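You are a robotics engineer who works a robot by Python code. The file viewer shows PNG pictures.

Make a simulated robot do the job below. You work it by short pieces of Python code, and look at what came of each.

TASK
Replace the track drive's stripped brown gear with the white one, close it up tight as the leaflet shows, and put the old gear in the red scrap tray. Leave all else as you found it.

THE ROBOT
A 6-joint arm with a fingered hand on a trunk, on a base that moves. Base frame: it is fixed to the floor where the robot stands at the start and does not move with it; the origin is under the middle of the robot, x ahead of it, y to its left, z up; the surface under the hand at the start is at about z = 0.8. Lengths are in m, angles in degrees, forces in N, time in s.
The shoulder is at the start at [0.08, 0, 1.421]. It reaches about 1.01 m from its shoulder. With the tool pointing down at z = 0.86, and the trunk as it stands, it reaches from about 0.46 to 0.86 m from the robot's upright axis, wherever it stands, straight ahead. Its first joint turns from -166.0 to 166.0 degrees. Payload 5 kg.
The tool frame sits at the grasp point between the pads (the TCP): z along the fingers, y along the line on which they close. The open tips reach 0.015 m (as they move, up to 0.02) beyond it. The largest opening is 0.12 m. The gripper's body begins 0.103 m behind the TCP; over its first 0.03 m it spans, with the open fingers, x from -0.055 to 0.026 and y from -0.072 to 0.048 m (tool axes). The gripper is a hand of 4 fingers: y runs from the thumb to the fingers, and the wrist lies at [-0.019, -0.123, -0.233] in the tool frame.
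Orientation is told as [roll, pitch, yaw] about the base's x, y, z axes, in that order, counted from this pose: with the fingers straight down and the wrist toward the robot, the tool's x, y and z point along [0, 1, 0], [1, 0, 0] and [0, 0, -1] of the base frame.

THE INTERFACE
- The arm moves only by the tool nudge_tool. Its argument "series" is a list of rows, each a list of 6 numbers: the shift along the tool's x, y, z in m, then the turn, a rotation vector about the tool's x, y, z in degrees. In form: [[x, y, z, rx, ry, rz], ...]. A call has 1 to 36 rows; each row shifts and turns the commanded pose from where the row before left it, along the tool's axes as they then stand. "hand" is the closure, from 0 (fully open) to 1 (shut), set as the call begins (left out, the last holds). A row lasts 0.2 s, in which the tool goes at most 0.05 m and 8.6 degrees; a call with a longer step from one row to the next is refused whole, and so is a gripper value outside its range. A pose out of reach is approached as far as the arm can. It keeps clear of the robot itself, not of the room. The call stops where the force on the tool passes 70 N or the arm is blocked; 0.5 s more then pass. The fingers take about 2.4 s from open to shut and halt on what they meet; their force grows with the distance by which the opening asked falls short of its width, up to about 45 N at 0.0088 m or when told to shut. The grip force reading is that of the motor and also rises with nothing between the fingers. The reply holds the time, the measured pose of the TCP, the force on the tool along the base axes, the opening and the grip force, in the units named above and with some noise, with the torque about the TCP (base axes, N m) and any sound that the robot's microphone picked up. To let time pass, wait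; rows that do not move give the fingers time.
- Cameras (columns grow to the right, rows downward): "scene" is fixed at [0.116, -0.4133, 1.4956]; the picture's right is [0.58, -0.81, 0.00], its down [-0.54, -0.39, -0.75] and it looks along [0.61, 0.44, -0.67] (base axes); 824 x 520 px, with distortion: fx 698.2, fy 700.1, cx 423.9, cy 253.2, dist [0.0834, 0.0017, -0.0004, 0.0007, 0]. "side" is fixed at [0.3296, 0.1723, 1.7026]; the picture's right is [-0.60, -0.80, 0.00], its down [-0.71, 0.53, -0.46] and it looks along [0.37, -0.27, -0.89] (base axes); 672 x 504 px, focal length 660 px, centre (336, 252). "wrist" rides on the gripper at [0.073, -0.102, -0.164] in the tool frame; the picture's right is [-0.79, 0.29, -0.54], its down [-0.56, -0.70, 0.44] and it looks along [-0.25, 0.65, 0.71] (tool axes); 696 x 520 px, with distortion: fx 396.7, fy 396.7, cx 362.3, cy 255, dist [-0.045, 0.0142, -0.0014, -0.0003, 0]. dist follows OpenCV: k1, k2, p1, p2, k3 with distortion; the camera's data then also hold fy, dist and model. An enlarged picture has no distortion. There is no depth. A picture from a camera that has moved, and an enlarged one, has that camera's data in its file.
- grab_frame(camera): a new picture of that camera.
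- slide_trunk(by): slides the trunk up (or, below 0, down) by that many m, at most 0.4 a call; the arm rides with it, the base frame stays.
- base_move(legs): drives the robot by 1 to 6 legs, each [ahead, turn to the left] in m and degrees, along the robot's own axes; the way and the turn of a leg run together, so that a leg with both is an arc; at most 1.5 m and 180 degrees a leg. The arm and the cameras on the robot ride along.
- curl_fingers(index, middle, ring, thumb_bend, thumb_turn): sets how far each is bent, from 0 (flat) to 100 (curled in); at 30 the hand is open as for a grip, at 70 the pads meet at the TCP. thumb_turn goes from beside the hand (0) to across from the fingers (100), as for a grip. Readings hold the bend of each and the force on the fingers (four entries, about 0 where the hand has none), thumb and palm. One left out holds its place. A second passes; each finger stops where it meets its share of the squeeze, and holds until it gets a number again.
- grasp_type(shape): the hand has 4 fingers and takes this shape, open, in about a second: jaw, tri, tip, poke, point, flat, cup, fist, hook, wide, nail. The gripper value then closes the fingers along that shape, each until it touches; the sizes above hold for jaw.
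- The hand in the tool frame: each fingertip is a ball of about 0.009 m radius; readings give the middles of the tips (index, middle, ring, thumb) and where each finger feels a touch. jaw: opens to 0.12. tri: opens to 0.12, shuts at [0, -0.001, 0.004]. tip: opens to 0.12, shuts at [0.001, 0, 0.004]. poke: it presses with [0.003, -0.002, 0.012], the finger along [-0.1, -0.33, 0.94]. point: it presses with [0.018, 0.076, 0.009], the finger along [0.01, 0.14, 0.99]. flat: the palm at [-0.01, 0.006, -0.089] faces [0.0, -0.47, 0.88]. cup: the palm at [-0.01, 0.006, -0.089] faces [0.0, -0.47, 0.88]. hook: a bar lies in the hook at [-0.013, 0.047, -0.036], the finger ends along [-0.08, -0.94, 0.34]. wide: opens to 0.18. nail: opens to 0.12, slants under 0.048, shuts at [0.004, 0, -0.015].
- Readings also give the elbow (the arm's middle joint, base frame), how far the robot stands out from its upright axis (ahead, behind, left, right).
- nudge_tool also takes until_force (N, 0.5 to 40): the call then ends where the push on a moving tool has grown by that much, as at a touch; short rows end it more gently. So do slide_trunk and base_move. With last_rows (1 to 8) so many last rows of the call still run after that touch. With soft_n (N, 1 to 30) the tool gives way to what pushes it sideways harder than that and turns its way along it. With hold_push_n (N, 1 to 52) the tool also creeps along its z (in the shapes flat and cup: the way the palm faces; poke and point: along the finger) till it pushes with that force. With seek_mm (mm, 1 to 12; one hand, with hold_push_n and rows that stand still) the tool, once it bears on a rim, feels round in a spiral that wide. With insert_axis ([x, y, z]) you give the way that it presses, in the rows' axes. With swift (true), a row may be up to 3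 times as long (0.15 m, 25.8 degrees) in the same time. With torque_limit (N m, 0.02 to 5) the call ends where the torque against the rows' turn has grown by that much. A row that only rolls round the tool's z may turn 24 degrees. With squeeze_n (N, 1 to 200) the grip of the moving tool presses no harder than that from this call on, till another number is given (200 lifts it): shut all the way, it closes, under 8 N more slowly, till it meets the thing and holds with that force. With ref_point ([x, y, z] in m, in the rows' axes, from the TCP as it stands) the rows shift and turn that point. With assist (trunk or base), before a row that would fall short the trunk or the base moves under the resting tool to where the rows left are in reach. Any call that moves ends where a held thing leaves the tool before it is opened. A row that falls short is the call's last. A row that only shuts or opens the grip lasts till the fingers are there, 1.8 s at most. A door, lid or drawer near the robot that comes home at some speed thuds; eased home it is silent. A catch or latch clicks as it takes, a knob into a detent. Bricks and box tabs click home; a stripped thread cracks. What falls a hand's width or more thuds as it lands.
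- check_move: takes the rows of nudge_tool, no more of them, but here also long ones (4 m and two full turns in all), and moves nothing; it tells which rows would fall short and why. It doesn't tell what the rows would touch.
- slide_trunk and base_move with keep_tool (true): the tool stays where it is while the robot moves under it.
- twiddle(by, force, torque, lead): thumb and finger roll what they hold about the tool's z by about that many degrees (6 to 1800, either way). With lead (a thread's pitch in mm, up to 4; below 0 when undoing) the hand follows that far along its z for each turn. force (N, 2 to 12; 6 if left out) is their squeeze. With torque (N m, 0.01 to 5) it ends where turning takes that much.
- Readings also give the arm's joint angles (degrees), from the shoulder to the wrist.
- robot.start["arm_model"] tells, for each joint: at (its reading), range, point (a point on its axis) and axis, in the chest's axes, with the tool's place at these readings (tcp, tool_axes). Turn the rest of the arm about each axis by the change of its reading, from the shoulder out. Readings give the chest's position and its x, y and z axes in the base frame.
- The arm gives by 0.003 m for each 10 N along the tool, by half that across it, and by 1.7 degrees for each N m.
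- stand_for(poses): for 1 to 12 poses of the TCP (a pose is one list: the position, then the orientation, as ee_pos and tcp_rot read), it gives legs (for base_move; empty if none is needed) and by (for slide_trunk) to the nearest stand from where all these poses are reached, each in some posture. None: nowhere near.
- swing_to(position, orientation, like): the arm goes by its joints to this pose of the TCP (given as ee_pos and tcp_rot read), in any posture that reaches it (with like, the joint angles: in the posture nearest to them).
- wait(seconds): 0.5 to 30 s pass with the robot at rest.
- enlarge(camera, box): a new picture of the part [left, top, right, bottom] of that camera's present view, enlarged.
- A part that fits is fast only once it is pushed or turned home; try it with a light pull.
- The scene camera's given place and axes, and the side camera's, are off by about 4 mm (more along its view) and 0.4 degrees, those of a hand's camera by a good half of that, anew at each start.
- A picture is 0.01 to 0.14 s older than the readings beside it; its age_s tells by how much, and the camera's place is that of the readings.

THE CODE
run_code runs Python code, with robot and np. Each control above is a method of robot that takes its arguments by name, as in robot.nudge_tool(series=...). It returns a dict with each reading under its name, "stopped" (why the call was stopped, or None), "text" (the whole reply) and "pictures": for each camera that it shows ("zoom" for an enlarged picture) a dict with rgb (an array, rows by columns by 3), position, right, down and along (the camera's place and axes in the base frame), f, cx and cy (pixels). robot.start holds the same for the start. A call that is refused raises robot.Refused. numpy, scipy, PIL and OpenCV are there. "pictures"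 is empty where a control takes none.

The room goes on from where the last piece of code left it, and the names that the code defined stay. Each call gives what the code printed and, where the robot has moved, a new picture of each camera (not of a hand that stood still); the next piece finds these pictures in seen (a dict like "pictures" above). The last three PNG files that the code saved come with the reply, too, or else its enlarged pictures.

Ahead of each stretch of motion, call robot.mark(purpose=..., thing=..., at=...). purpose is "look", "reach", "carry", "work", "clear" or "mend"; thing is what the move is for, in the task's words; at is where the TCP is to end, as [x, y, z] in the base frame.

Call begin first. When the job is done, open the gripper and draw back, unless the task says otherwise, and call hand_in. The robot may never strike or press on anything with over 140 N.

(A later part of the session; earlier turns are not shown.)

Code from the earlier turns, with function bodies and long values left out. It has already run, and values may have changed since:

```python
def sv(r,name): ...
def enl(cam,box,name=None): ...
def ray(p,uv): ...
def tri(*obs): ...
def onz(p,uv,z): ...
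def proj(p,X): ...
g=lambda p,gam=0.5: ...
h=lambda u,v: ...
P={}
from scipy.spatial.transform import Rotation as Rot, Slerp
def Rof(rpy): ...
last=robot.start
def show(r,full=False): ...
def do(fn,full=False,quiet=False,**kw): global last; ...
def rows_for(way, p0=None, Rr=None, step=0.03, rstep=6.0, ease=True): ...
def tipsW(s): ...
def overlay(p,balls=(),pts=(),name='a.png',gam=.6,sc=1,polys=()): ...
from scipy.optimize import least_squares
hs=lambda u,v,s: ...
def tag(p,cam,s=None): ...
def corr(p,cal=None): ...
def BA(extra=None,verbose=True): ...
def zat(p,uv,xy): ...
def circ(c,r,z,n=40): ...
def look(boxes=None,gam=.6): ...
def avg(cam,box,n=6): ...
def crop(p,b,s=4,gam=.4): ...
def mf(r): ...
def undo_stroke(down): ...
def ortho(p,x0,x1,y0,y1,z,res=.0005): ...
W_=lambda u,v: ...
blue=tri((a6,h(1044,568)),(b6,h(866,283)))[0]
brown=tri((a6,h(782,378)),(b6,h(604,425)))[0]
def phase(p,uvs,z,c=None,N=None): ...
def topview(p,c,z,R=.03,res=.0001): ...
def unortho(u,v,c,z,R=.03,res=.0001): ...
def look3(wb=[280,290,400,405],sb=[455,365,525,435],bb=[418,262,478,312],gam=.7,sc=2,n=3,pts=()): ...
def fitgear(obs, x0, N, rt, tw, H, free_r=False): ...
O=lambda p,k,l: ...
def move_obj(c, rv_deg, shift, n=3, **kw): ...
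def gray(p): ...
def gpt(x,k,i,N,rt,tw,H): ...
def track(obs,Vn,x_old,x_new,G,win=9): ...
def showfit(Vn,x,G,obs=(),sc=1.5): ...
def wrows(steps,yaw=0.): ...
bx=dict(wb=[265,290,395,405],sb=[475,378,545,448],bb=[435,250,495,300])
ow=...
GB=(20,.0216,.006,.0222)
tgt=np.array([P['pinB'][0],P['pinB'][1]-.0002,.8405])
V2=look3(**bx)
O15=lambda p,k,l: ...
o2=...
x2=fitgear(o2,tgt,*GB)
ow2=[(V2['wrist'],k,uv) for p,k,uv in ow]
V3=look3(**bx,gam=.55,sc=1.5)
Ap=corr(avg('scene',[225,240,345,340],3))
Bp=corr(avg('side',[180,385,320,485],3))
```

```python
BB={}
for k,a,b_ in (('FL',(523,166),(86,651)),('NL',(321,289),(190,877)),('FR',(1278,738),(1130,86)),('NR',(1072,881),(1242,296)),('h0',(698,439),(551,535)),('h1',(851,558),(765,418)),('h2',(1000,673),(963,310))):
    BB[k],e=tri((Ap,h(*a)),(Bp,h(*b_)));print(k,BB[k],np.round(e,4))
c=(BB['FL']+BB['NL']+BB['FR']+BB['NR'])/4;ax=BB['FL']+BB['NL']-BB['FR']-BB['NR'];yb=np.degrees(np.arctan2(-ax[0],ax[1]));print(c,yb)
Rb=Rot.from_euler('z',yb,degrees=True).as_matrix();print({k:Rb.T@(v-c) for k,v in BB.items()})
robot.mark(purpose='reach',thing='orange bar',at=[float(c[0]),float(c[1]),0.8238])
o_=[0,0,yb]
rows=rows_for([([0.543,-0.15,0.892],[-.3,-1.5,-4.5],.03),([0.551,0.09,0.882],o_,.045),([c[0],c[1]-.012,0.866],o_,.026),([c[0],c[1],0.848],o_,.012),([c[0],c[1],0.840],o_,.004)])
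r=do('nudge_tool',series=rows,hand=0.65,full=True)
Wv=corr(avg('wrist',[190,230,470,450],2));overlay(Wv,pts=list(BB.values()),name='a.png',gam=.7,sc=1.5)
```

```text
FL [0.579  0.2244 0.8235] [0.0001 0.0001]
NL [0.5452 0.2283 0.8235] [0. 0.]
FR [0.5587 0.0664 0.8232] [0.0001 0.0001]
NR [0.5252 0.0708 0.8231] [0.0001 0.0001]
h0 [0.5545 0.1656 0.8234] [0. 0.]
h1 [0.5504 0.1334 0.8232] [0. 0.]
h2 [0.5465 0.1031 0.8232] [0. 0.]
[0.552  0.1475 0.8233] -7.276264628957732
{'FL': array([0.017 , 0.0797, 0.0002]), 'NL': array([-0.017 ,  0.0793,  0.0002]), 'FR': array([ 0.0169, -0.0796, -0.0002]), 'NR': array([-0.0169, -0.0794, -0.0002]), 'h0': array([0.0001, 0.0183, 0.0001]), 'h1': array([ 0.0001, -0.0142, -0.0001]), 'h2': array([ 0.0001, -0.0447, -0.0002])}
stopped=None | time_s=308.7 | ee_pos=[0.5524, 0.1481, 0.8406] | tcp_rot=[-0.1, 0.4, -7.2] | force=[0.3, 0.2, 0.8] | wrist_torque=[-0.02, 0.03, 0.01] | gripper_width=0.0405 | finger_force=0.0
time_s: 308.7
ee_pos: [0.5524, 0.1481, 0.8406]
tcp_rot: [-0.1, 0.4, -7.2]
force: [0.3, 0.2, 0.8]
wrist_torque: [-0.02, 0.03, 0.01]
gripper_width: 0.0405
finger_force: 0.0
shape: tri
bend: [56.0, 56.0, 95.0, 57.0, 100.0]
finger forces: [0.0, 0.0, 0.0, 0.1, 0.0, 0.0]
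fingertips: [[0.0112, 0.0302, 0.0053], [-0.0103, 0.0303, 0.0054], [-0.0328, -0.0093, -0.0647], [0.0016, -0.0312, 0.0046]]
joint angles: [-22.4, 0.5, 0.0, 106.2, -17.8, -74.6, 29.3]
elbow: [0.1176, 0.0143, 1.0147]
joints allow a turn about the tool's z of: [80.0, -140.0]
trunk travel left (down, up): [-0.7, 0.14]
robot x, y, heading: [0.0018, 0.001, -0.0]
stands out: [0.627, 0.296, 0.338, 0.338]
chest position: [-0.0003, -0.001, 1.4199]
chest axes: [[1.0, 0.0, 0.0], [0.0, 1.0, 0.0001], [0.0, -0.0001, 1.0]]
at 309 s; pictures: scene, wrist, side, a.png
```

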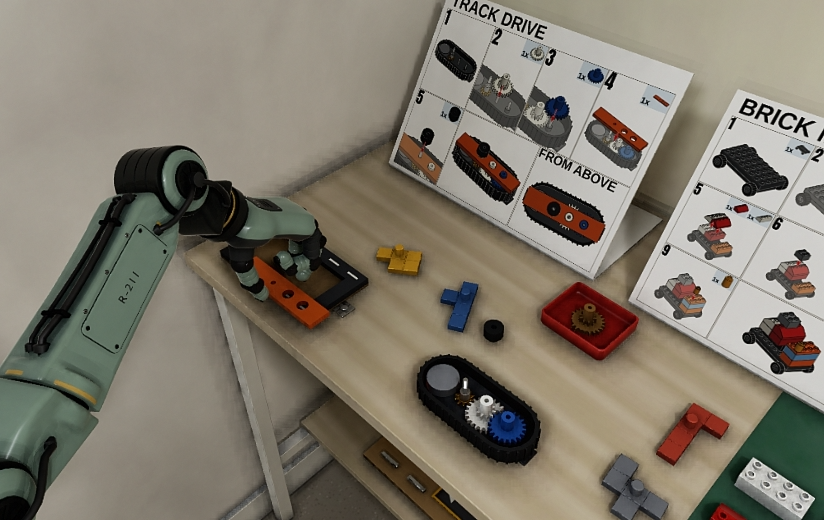

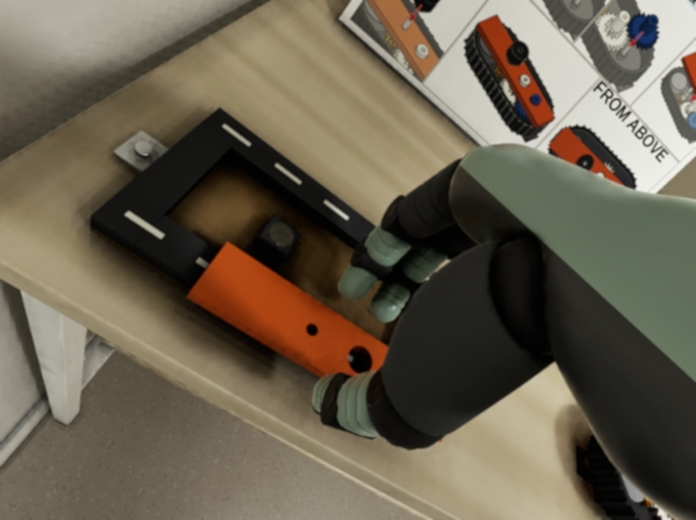

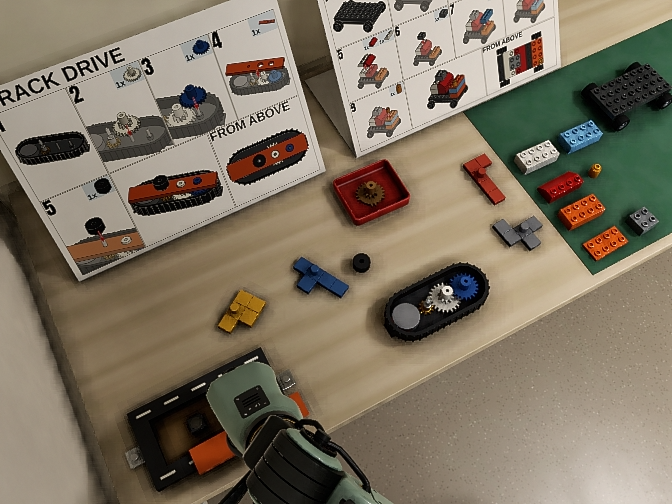

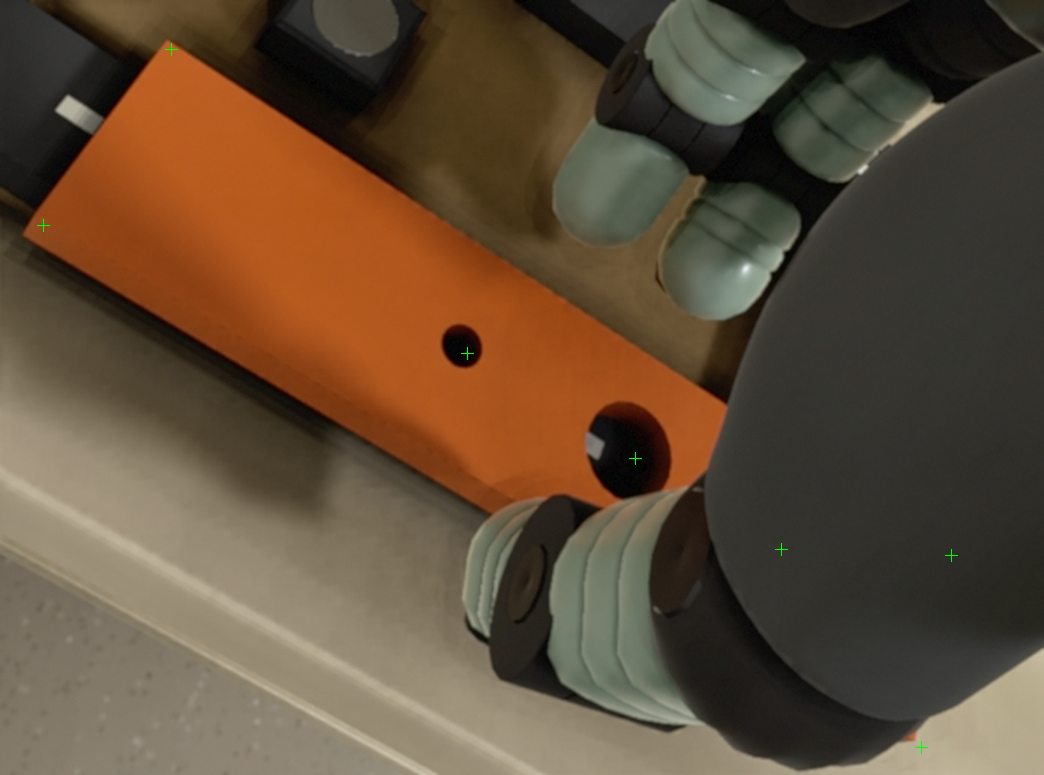

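```python
dz=last['ee_pos'][2]-0.8232
r=do('nudge_tool',series=[[0.0001,0.0001,float(dz/4),0,0,0]]*4,until_force=3)
r=do('nudge_tool',series=[[0]*6]*3,hand=1,squeeze_n=12,full=True)
A12=corr(avg('scene',[440,370,540,455],4));B12=corr(avg('side',[410,262,495,330],4))
overlay(A12,pts=[brown,blue,P['stud']],name='b.png',gam=.7,sc=2)
overlay(B12,pts=[brown,blue,P['stud']],name='c.png',gam=.7,sc=2)
Wg=corr(avg('wrist',[185,215,480,455],2));overlay(Wg,name='a.png',gam=.7,sc=2)
```

```text
stopped=None | time_s=310.0 | ee_pos=[0.5532, 0.1488, 0.8239] | tcp_rot=[-0.1, 0.4, -7.2] | force=[-0.6, -0.7, 0.1] | wrist_torque=[0.01, 0.0, -0.03] | gripper_width=0.0405 | finger_force=0.1
stopped=None | time_s=311.8 | ee_pos=[0.553, 0.1486, 0.8238] | tcp_rot=[0.0, 0.4, -7.2] | force=[0.2, 0.0, -0.1] | wrist_torque=[0.0, -0.01, 0.01] | gripper_width=0.0305 | finger_force=12.1
time_s: 311.8
ee_pos: [0.553, 0.1486, 0.8238]
tcp_rot: [0.0, 0.4, -7.2]
force: [0.2, 0.0, -0.1]
mean force: [-0.08, 0.11, 0.17]
wrist_torque: [0.0, -0.01, 0.01]
gripper_width: 0.0305
finger_force: 12.1
shape: tri
bend: [60.0, 60.0, 100.0, 60.0, 100.0]
finger forces: [5.4, 6.2, 0.0, 0.0, 11.7, 0.0]
fingertips: [[0.0112, 0.0248, 0.0051], [-0.0126, 0.024, 0.004], [-0.0329, -0.0073, -0.0753], [0.0, -0.0231, 0.0029]]
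touch: [[0.0105, 0.0183, 0.0042], [-0.0118, 0.0181, 0.0043], -, [0.0005, -0.0158, 0.0032]]
joint angles: [-22.4, 0.1, 0.0, 103.8, -18.1, -71.9, 30.2]
elbow: [0.1174, 0.0126, 1.0161]
joints allow a turn about the tool's z of: [80.0, -150.0]
trunk travel left (down, up): [-0.7, 0.14]
robot x, y, heading: [0.0018, 0.001, -0.0]
stands out: [0.623, 0.296, 0.338, 0.338]
chest position: [-0.0002, -0.0008, 1.4199]
chest axes: [[1.0, 0.0, -0.0001], [0.0, 1.0, 0.0], [0.0001, 0.0, 1.0]]
at 312 s; pictures: scene, wrist, side, b.png, c.png, a.png
```

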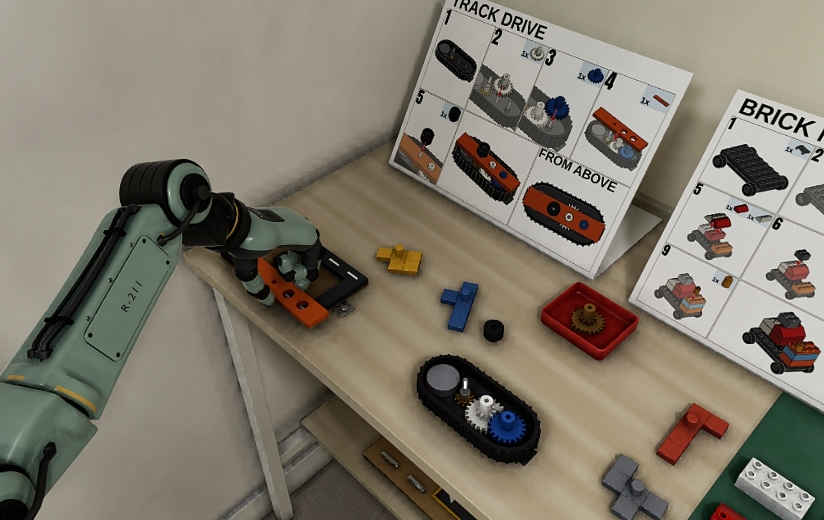

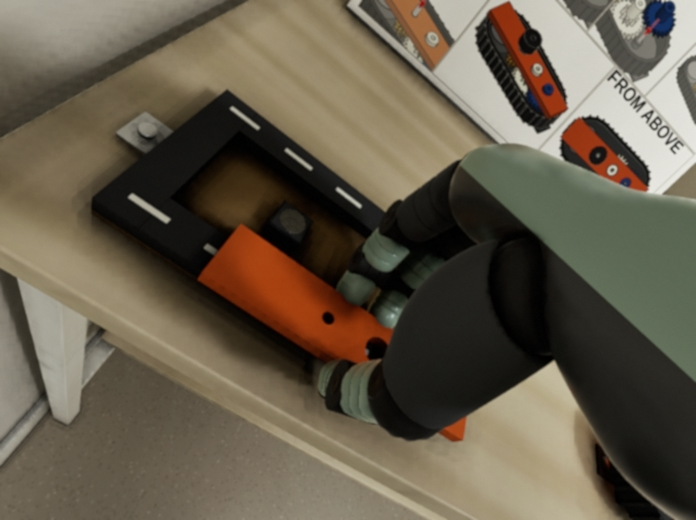

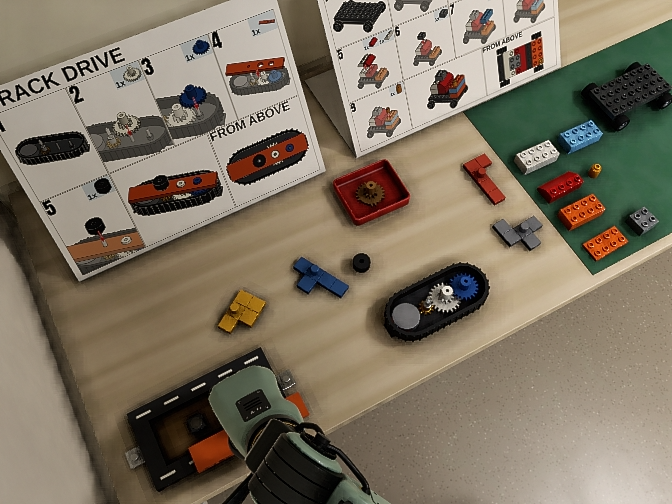

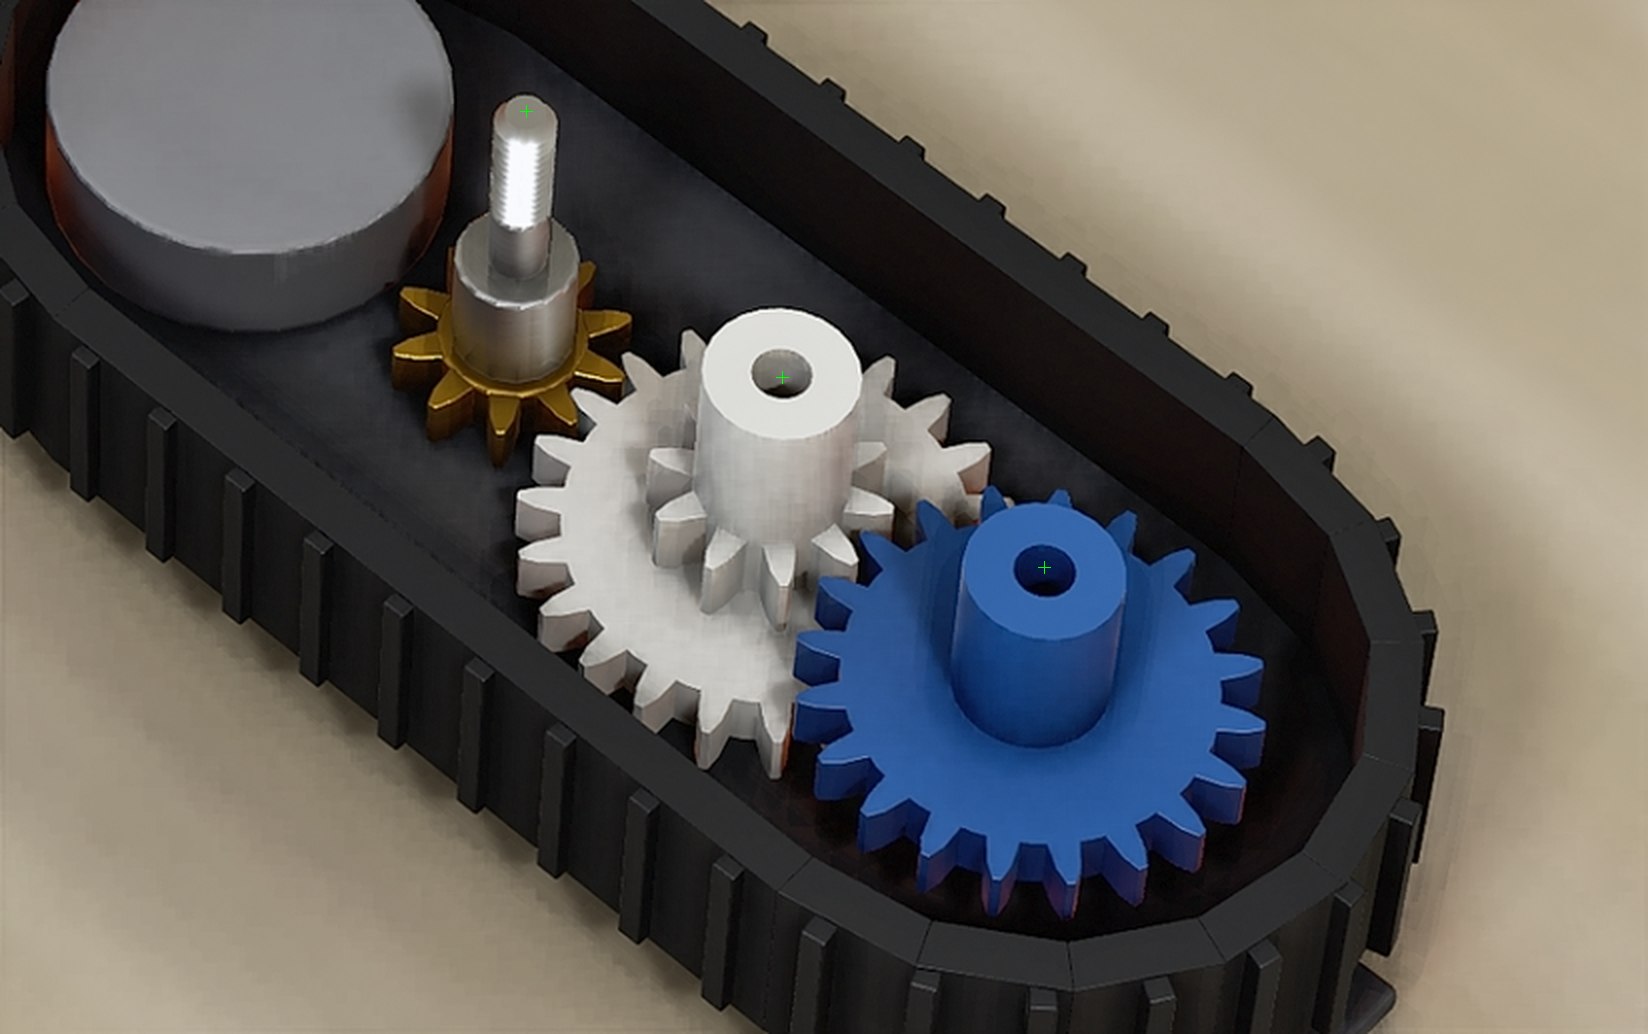

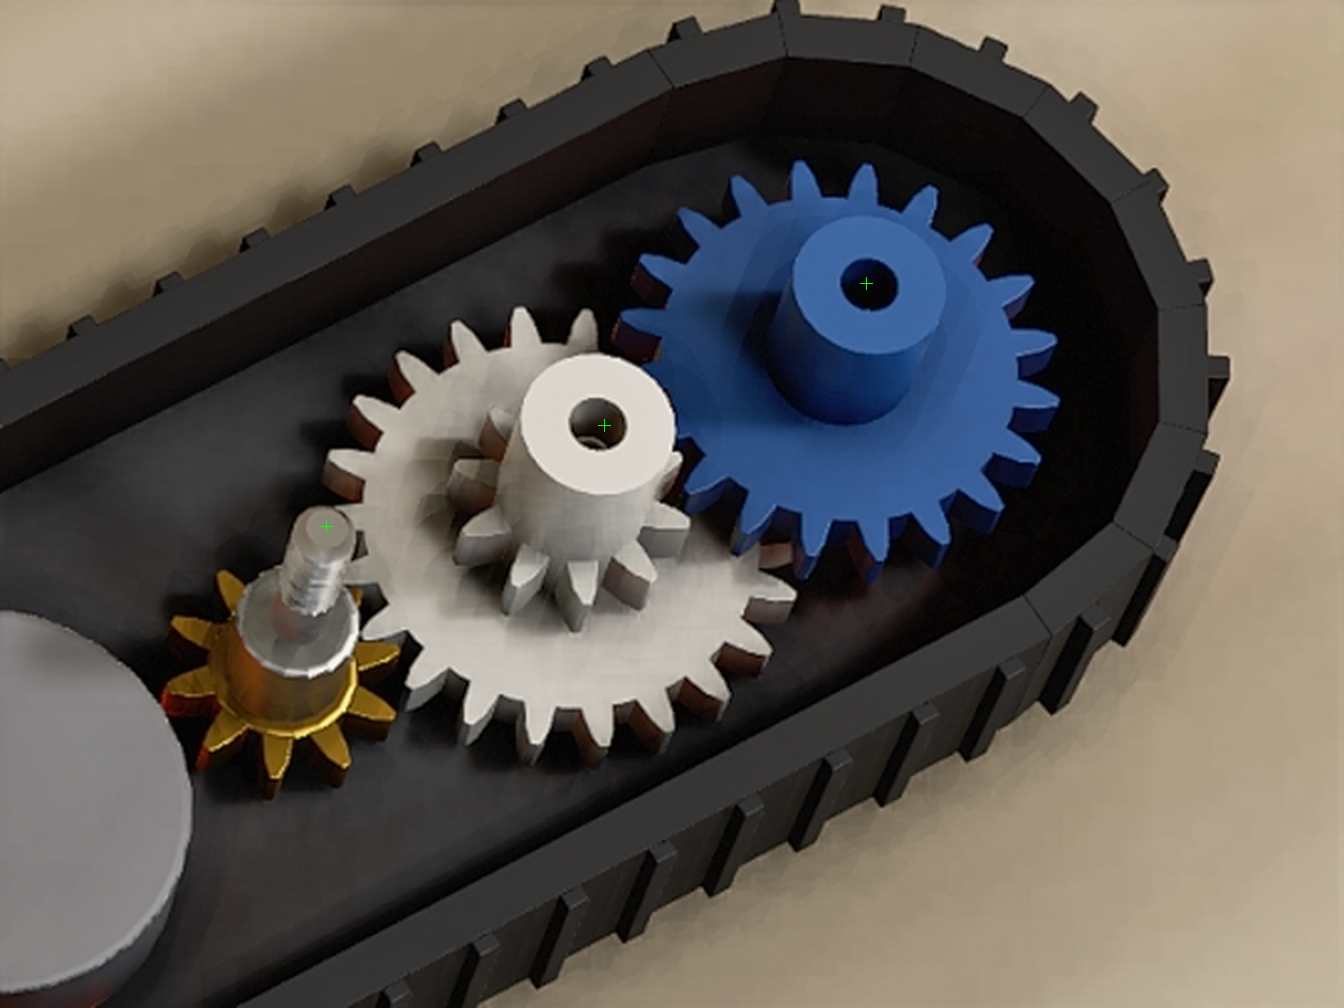

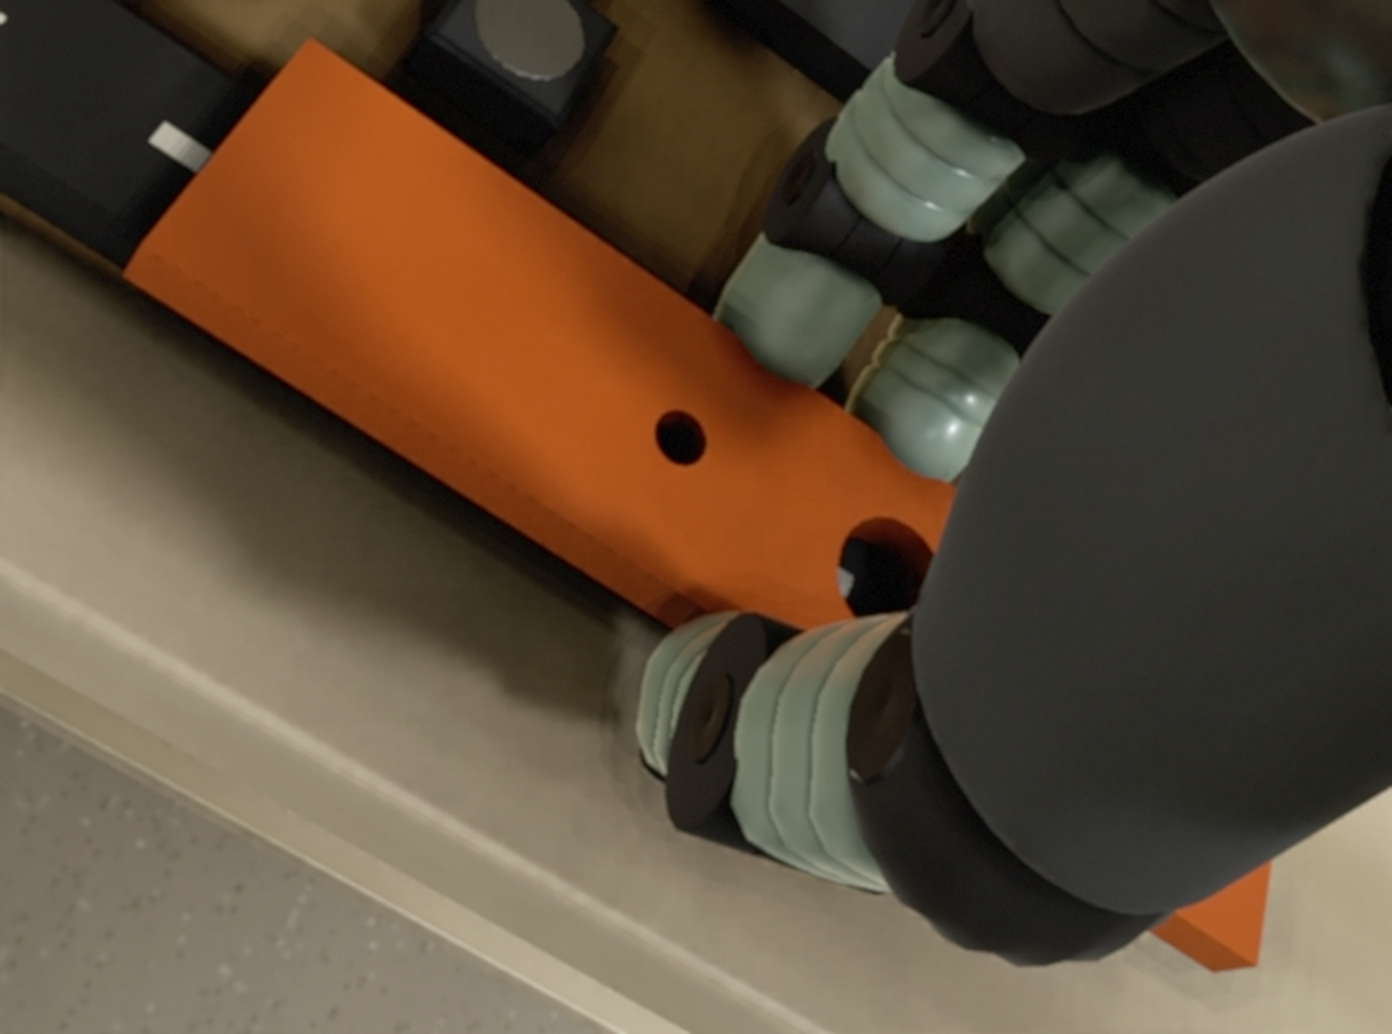

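```python
Hw=tri((A12,h(781,373)),(B12,h(598,423)))[0];Hb=tri((A12,h(1045,571)),(B12,h(869,284)))[0];print(Hw,Hb)
BM={'FL':[.017,.0795,0],'NL':[-.017,.0795,0],'FR':[.017,-.0795,0],'NR':[-.017,-.0795,0],'h0':[0,.0183,0],'h1':[0,-.0142,0],'h2':[0,-.0447,0]}
for k in ('FL','NL','FR','NR'): BM[k+'b']=[BM[k][0],BM[k][1],-.008]
BM={k:np.array(v,float) for k,v in BM.items()}
def bpt(x,k): return x[:3]+Rot.from_euler('xyz',x[3:6],degrees=True).as_matrix()@BM[k]
def fitbar(obs,x0,prior=None):
    def f(x):
        res=[]
        for p,k,uv in obs: res+=list((proj(p,bpt(x,k))-uv)*np.linalg.norm(x[:3]-p['position'])/p['f']*1000)
        if prior: res+=list(prior(x))
        return np.array(res)
    s=least_squares(f,np.array(x0,float),x_scale=[1e-3]*3+[1]*3);x=s.x
    print('bar centre',x[:3],'rpy',x[3:],'rms',np.sqrt(np.mean(s.fun**2)).round(3));return x
Ob=lambda p,d,s=2:[(p,k,np.array(hs(*uv,s))) for k,uv in d.items()]
xb=fitbar(Ob(Wg,{'FL':(309,38),'NL':(143,244),'NLb':(123,273),'h0':(681,437),'NR':(1257,965),'NRb':(1214,970)}),list(c)+[0,0,yb])
# wanted seat: hole 0 on the stud, holes 1,2 on the hubs
d=(Hb+Hw)/2-P['stud'];YS=np.degrees(np.arctan2(d[0],-d[1]));print('seat yaw',YS)
YS=-8.25;sS=np.array([-np.sin(np.radians(YS)),np.cos(np.radians(YS)),0])
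CS=np.mean([P['stud']-.0183*sS,Hw+.0142*sS,Hb+.0447*sS],0);print(CS,[P['stud']-.0183*sS,Hw+.0142*sS,Hb+.0447*sS])
off=np.array(last['ee_pos'])-xb[:3];dy_=YS-xb[5];print(off,dy_)
tb=CS+Rot.from_euler('z',dy_,degrees=True).apply(off);o_=[0,0.4,last['tcp_rot'][2]+dy_]
robot.mark(purpose='carry',thing='orange bar',at=[float(tb[0]),float(tb[1]),0.843])
rows=rows_for([([0.553,0.1486,0.834],None,.005),([0.553,0.145,0.858],None,.013),([0.552,0.115,0.882],o_,.03),([tb[0]+.001,tb[1]+.05,0.888],o_,.042),([tb[0],tb[1]+.008,0.883],o_,.022),([tb[0],tb[1],0.876],o_,.006),([tb[0],tb[1],0.868],o_,.004)])
r=do('nudge_tool',series=rows,full=True)
bb_=dict(wb=[185,215,480,455],sb=[408,335,556,450],bb=[378,262,478,335])
V=look3(**bb_)
```

```text
[ 0.5459 -0.1861  0.8443] [ 0.5415 -0.217   0.844 ]
bar centre [0.5545 0.1495 0.8236] rpy [ 0.2716  1.5601 -8.6964] rms 0.156
seat yaw -8.295381291250163
[ 0.5479 -0.1724  0.8475] [array([ 0.548 , -0.1725,  0.8542]), array([ 0.5479, -0.172 ,  0.8443]), array([ 0.548 , -0.1727,  0.844 ])]
[-0.0015 -0.0009  0.0002] 0.44640214994967664
stopped=None | time_s=316.1 | ee_pos=[0.5459, -0.1721, 0.8656] | tcp_rot=[0.0, 0.4, -7.2] | force=[0.8, -0.9, -0.3] | wrist_torque=[0.01, -0.03, 0.0] | gripper_width=0.0304 | finger_force=12.2
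time_s: 316.1
ee_pos: [0.5459, -0.1721, 0.8656]
tcp_rot: [0.0, 0.4, -7.2]
force: [0.8, -0.9, -0.3]
wrist_torque: [0.01, -0.03, 0.0]
gripper_width: 0.0304
finger_force: 12.2
shape: tri
bend: [60.0, 60.0, 100.0, 60.0, 100.0]
finger forces: [5.2, 6.6, 0.0, 0.1, 11.7, 0.0]
fingertips: [[0.0112, 0.0248, 0.0051], [-0.0126, 0.024, 0.004], [-0.0334, -0.0051, -0.0786], [0.0, -0.0231, 0.0029]]
touch: [[0.0109, 0.0182, 0.0044], [-0.0118, 0.018, 0.0047], -, [-0.0009, -0.0161, 0.0036]]
joint angles: [27.3, 2.3, 0.0, 108.7, 12.2, -76.4, -19.3]
elbow: [0.1301, -0.0275, 1.0134]
joints allow a turn about the tool's z of: [110.0, -90.0]
trunk travel left (down, up): [-0.7, 0.14]
robot x, y, heading: [0.0018, 0.001, -0.0]
stands out: [0.616, 0.296, 0.338, 0.338]
chest position: [-0.0003, -0.0009, 1.4199]
chest axes: [[1.0, 0.0, 0.0], [0.0, 1.0, 0.0], [0.0, 0.0, 1.0]]
at 316 s; pictures: scene, wrist, side, a.png, b.png, c.png
```

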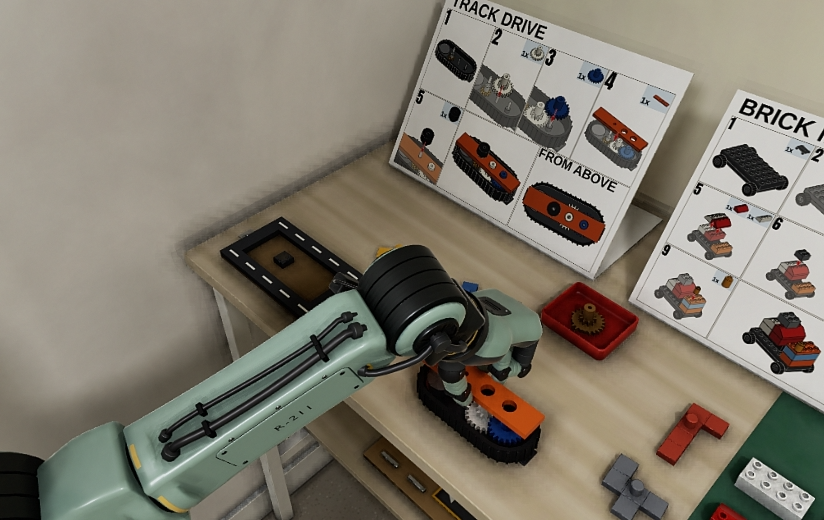

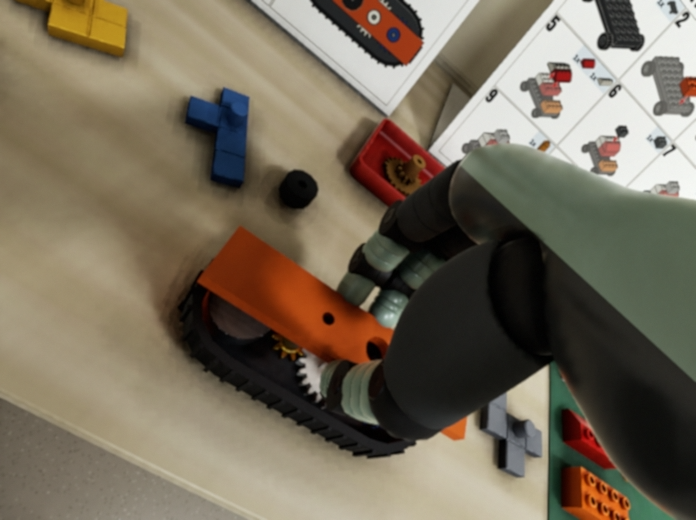

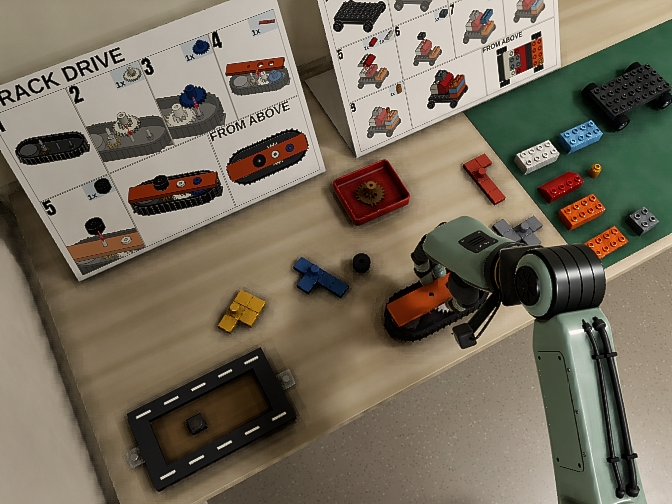

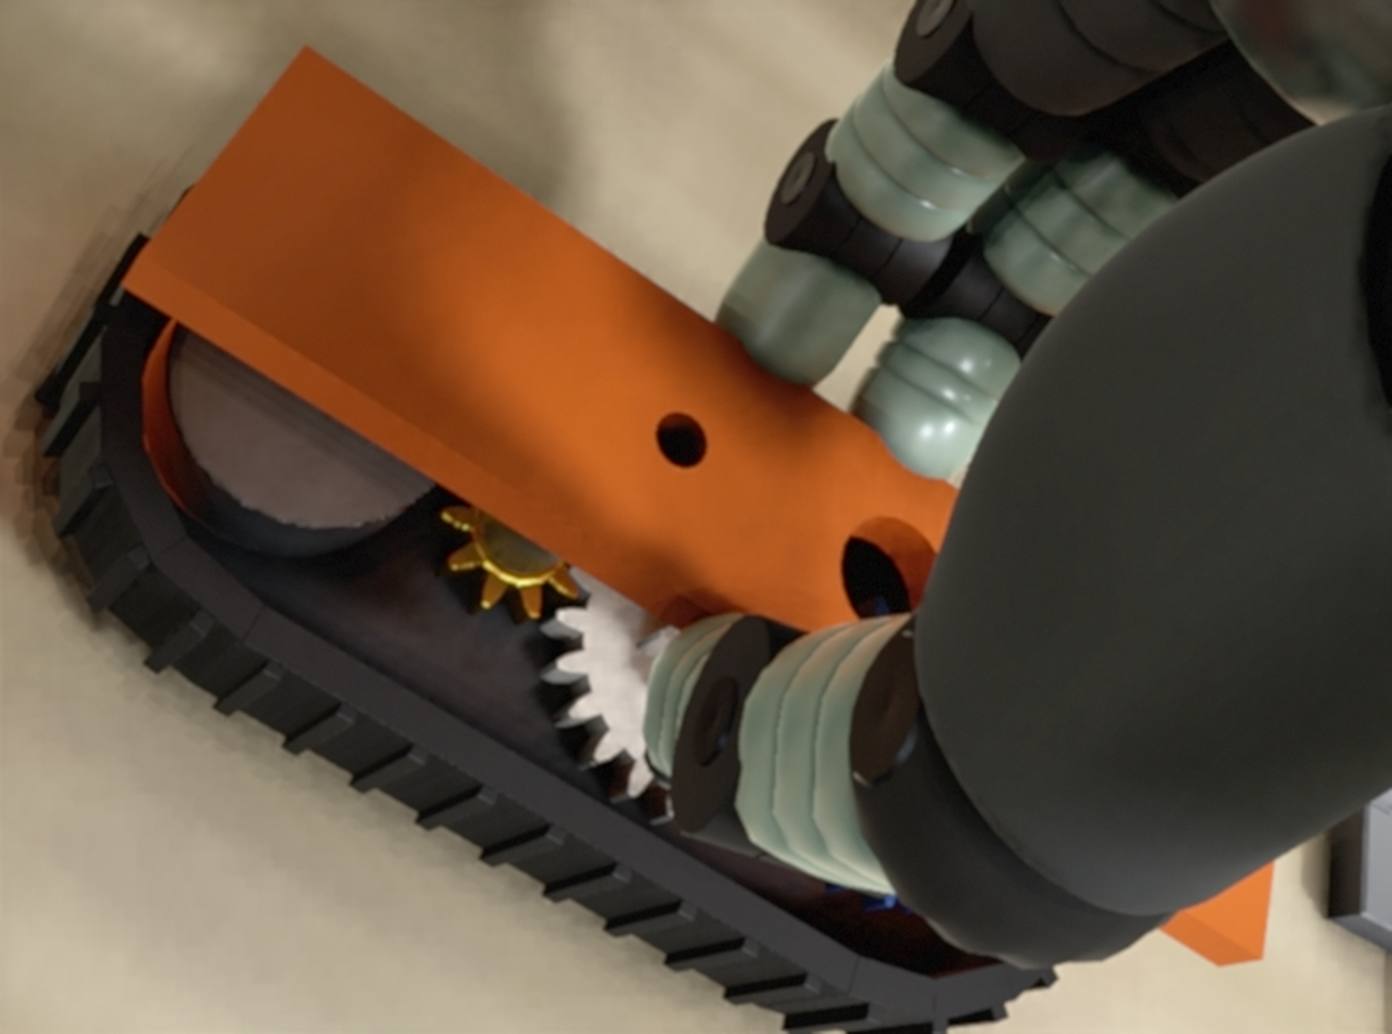

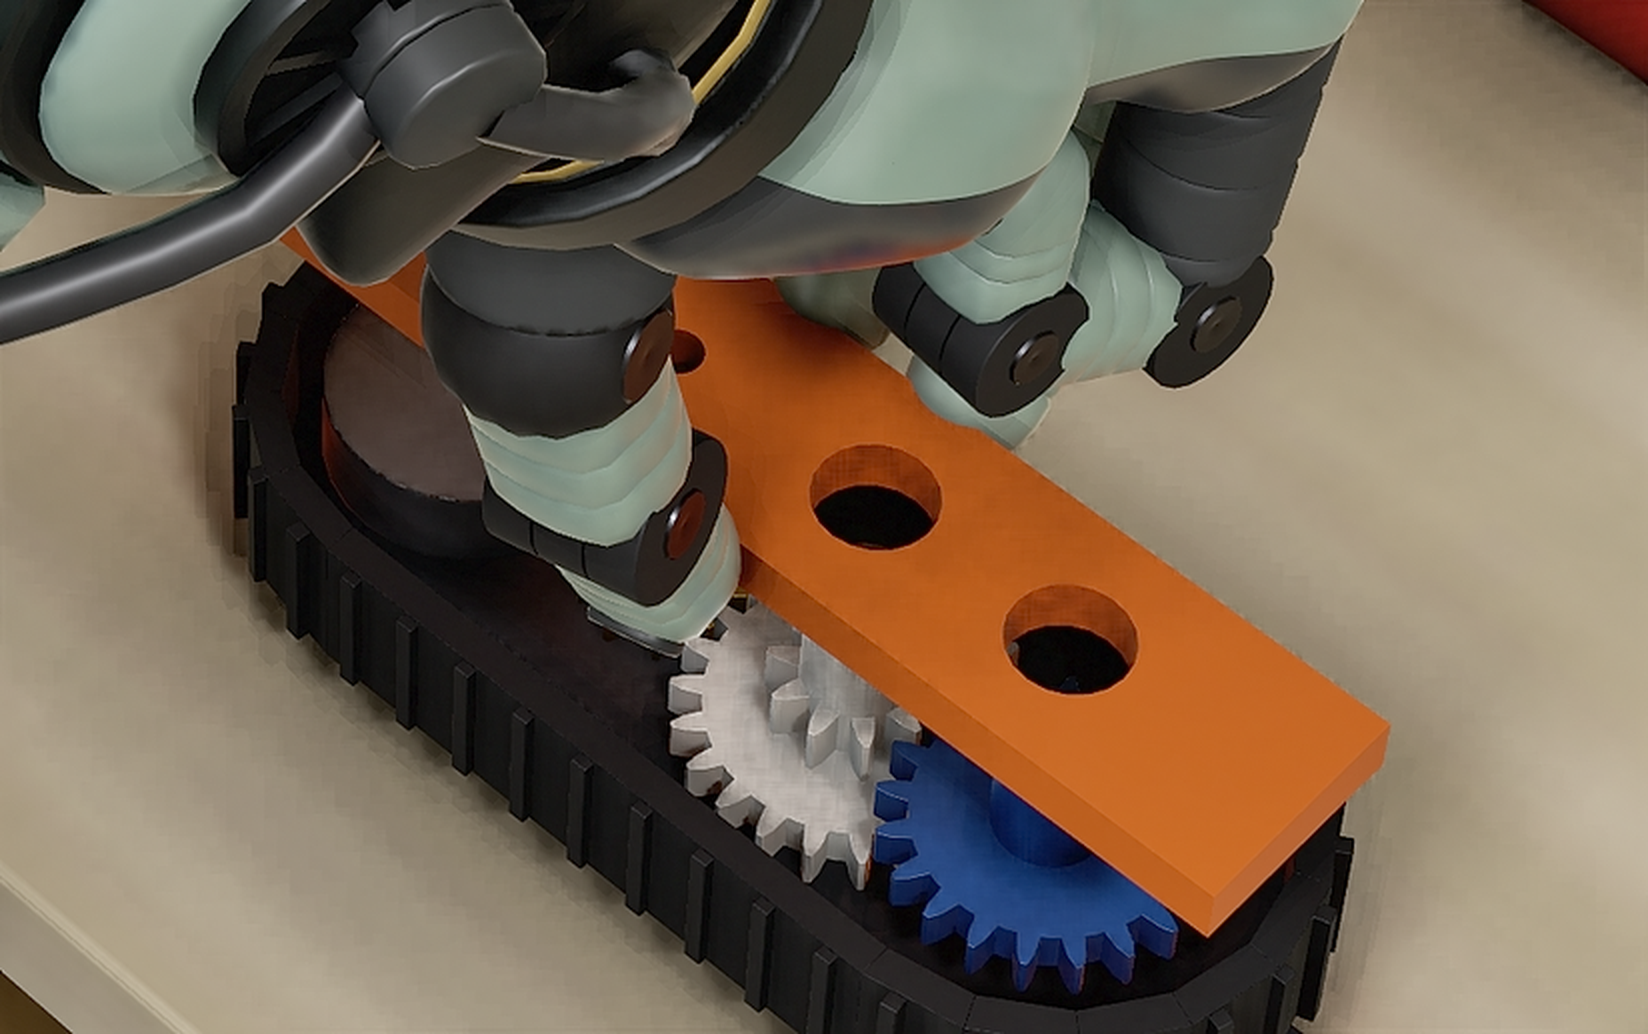

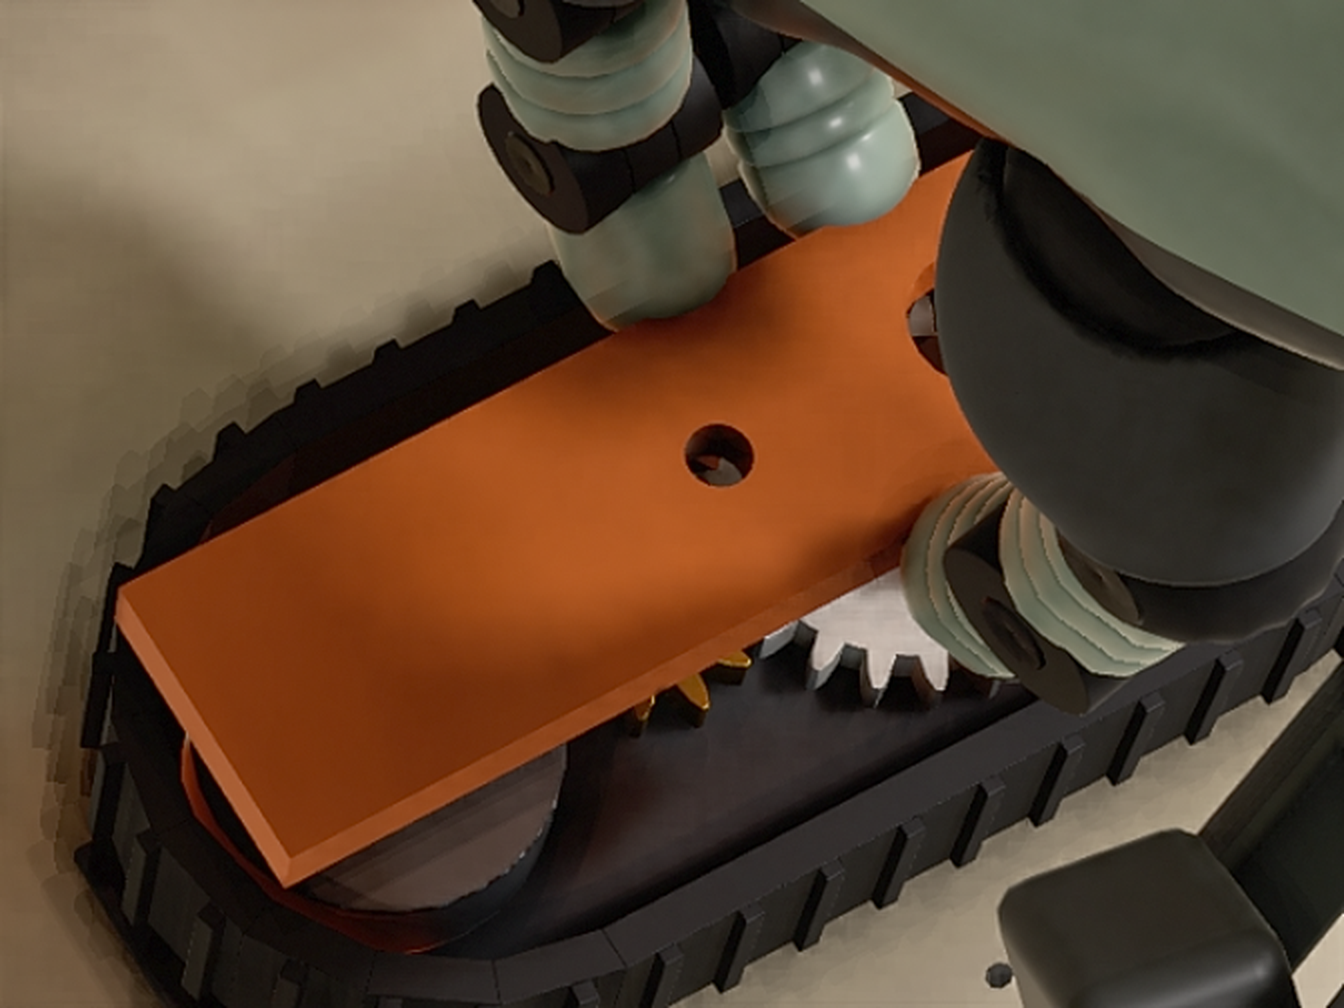

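```python
obs=Ob(V['scene'],{'h1':(875,497),'h2':(1070,640),'FR':(1390,724),'NR':(1213,895),'NRb':(1209,938),'FRb':(1383,765),'h0':(678,351)})+Ob(V['side'],{'FL':(120,588),'NL':(292,855),'NLb':(285,887),'FLb':(116,620),'h0':(719,455)})
xb=fitbar(obs,list(CS[:2])+[.866,0,0,YS])
xw=fitbar(Ob(V['wrist'],{'FL':(306,44),'NL':(142,255),'NLb':(122,286),'h0':(681,439),'NR':(1263,959),'NRb':(1220,965)}),xb)
for k,T in (('h0',P['stud']),('h1',Hw),('h2',Hb)): print(k,(bpt(xb,k)-T)*1000)
```

```text
bar centre [ 0.5465 -0.1731  0.8655] rpy [-0.2276  1.7661 -7.9693] rms 0.147
bar centre [ 0.5468 -0.1725  0.8668] rpy [-0.1573  0.996  -8.0097] rms 0.074
h0 [-1.5827 -0.6229 11.1592]
h1 [-1.3759 -1.0972 21.188 ]
h2 [-1.2648 -0.3979 21.6074]
at 316 s; pictures: none, as the robot has not moved
```

```python
def move_rows(c,rv_deg,shift,n):
    Rc=Rof(last['tcp_rot']);p=np.array(last['ee_pos']);dR=Rot.from_rotvec(np.radians(rv_deg)).as_matrix()
    q=np.array(c)+dR@(p-np.array(c))+np.array(shift);rv=Rc.T@np.array(rv_deg,float);rows=[];Rk=Rc
    for i in range(n):
        rows.append([float(v) for v in list(Rk.T@(q-p)/n)+list(rv/n)]);Rk=Rk@Rot.from_rotvec(np.radians(rv/n)).as_matrix()
    return rows,Rk
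rows,Rk=move_rows(xb[:3]-[0,0,.008],[0.2,-1.3,-0.28],[.0012,.0006,-.0012],3)
rows+=[[float(v) for v in list(Rk.T@np.array([0,0,-.0015]))+[0,0,0]]]*6
robot.mark(purpose='work',thing='orange bar',at=[0.5471,-0.1715,0.843])
r=do('nudge_tool',series=rows,until_force=3,full=True)
V=look3(**bb_)
```

```text
stopped=None | time_s=318.2 | ee_pos=[0.5475, -0.1728, 0.8575] | tcp_rot=[0.5, -1.0, -7.3] | force=[0.6, 0.6, -0.7] | wrist_torque=[0.01, -0.04, -0.02] | gripper_width=0.0291 | finger_force=12.1
time_s: 318.2
ee_pos: [0.5475, -0.1728, 0.8575]
tcp_rot: [0.5, -1.0, -7.3]
force: [0.6, 0.6, -0.7]
wrist_torque: [0.01, -0.04, -0.02]
gripper_width: 0.0291
finger_force: 12.1
shape: tri
bend: [60.0, 60.0, 100.0, 61.0, 100.0]
finger forces: [5.9, 6.0, 0.0, 0.0, 10.5, 0.1]
fingertips: [[0.0101, 0.0246, 0.0042], [-0.0109, 0.0239, 0.005], [-0.0334, -0.0051, -0.0786], [-0.001, -0.0243, 0.0034]]
touch: [[0.01, 0.0175, 0.0044], [-0.0115, 0.0184, 0.0052], -, [-0.0012, -0.016, 0.003]]
joint angles: [27.7, 1.4, 0.0, 107.4, 13.5, -73.2, -20.1]
elbow: [0.1226, -0.0217, 1.0154]
joints allow a turn about the tool's z of: [110.0, -90.0]
trunk travel left (down, up): [-0.7, 0.14]
robot x, y, heading: [0.0018, 0.001, -0.0]
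stands out: [0.616, 0.296, 0.338, 0.338]
chest position: [-0.0001, -0.0008, 1.4199]
chest axes: [[1.0, 0.0001, -0.0001], [-0.0001, 1.0, 0.0], [0.0001, 0.0, 1.0]]
at 318 s; pictures: scene, wrist, side, a.png, b.png, c.png
```

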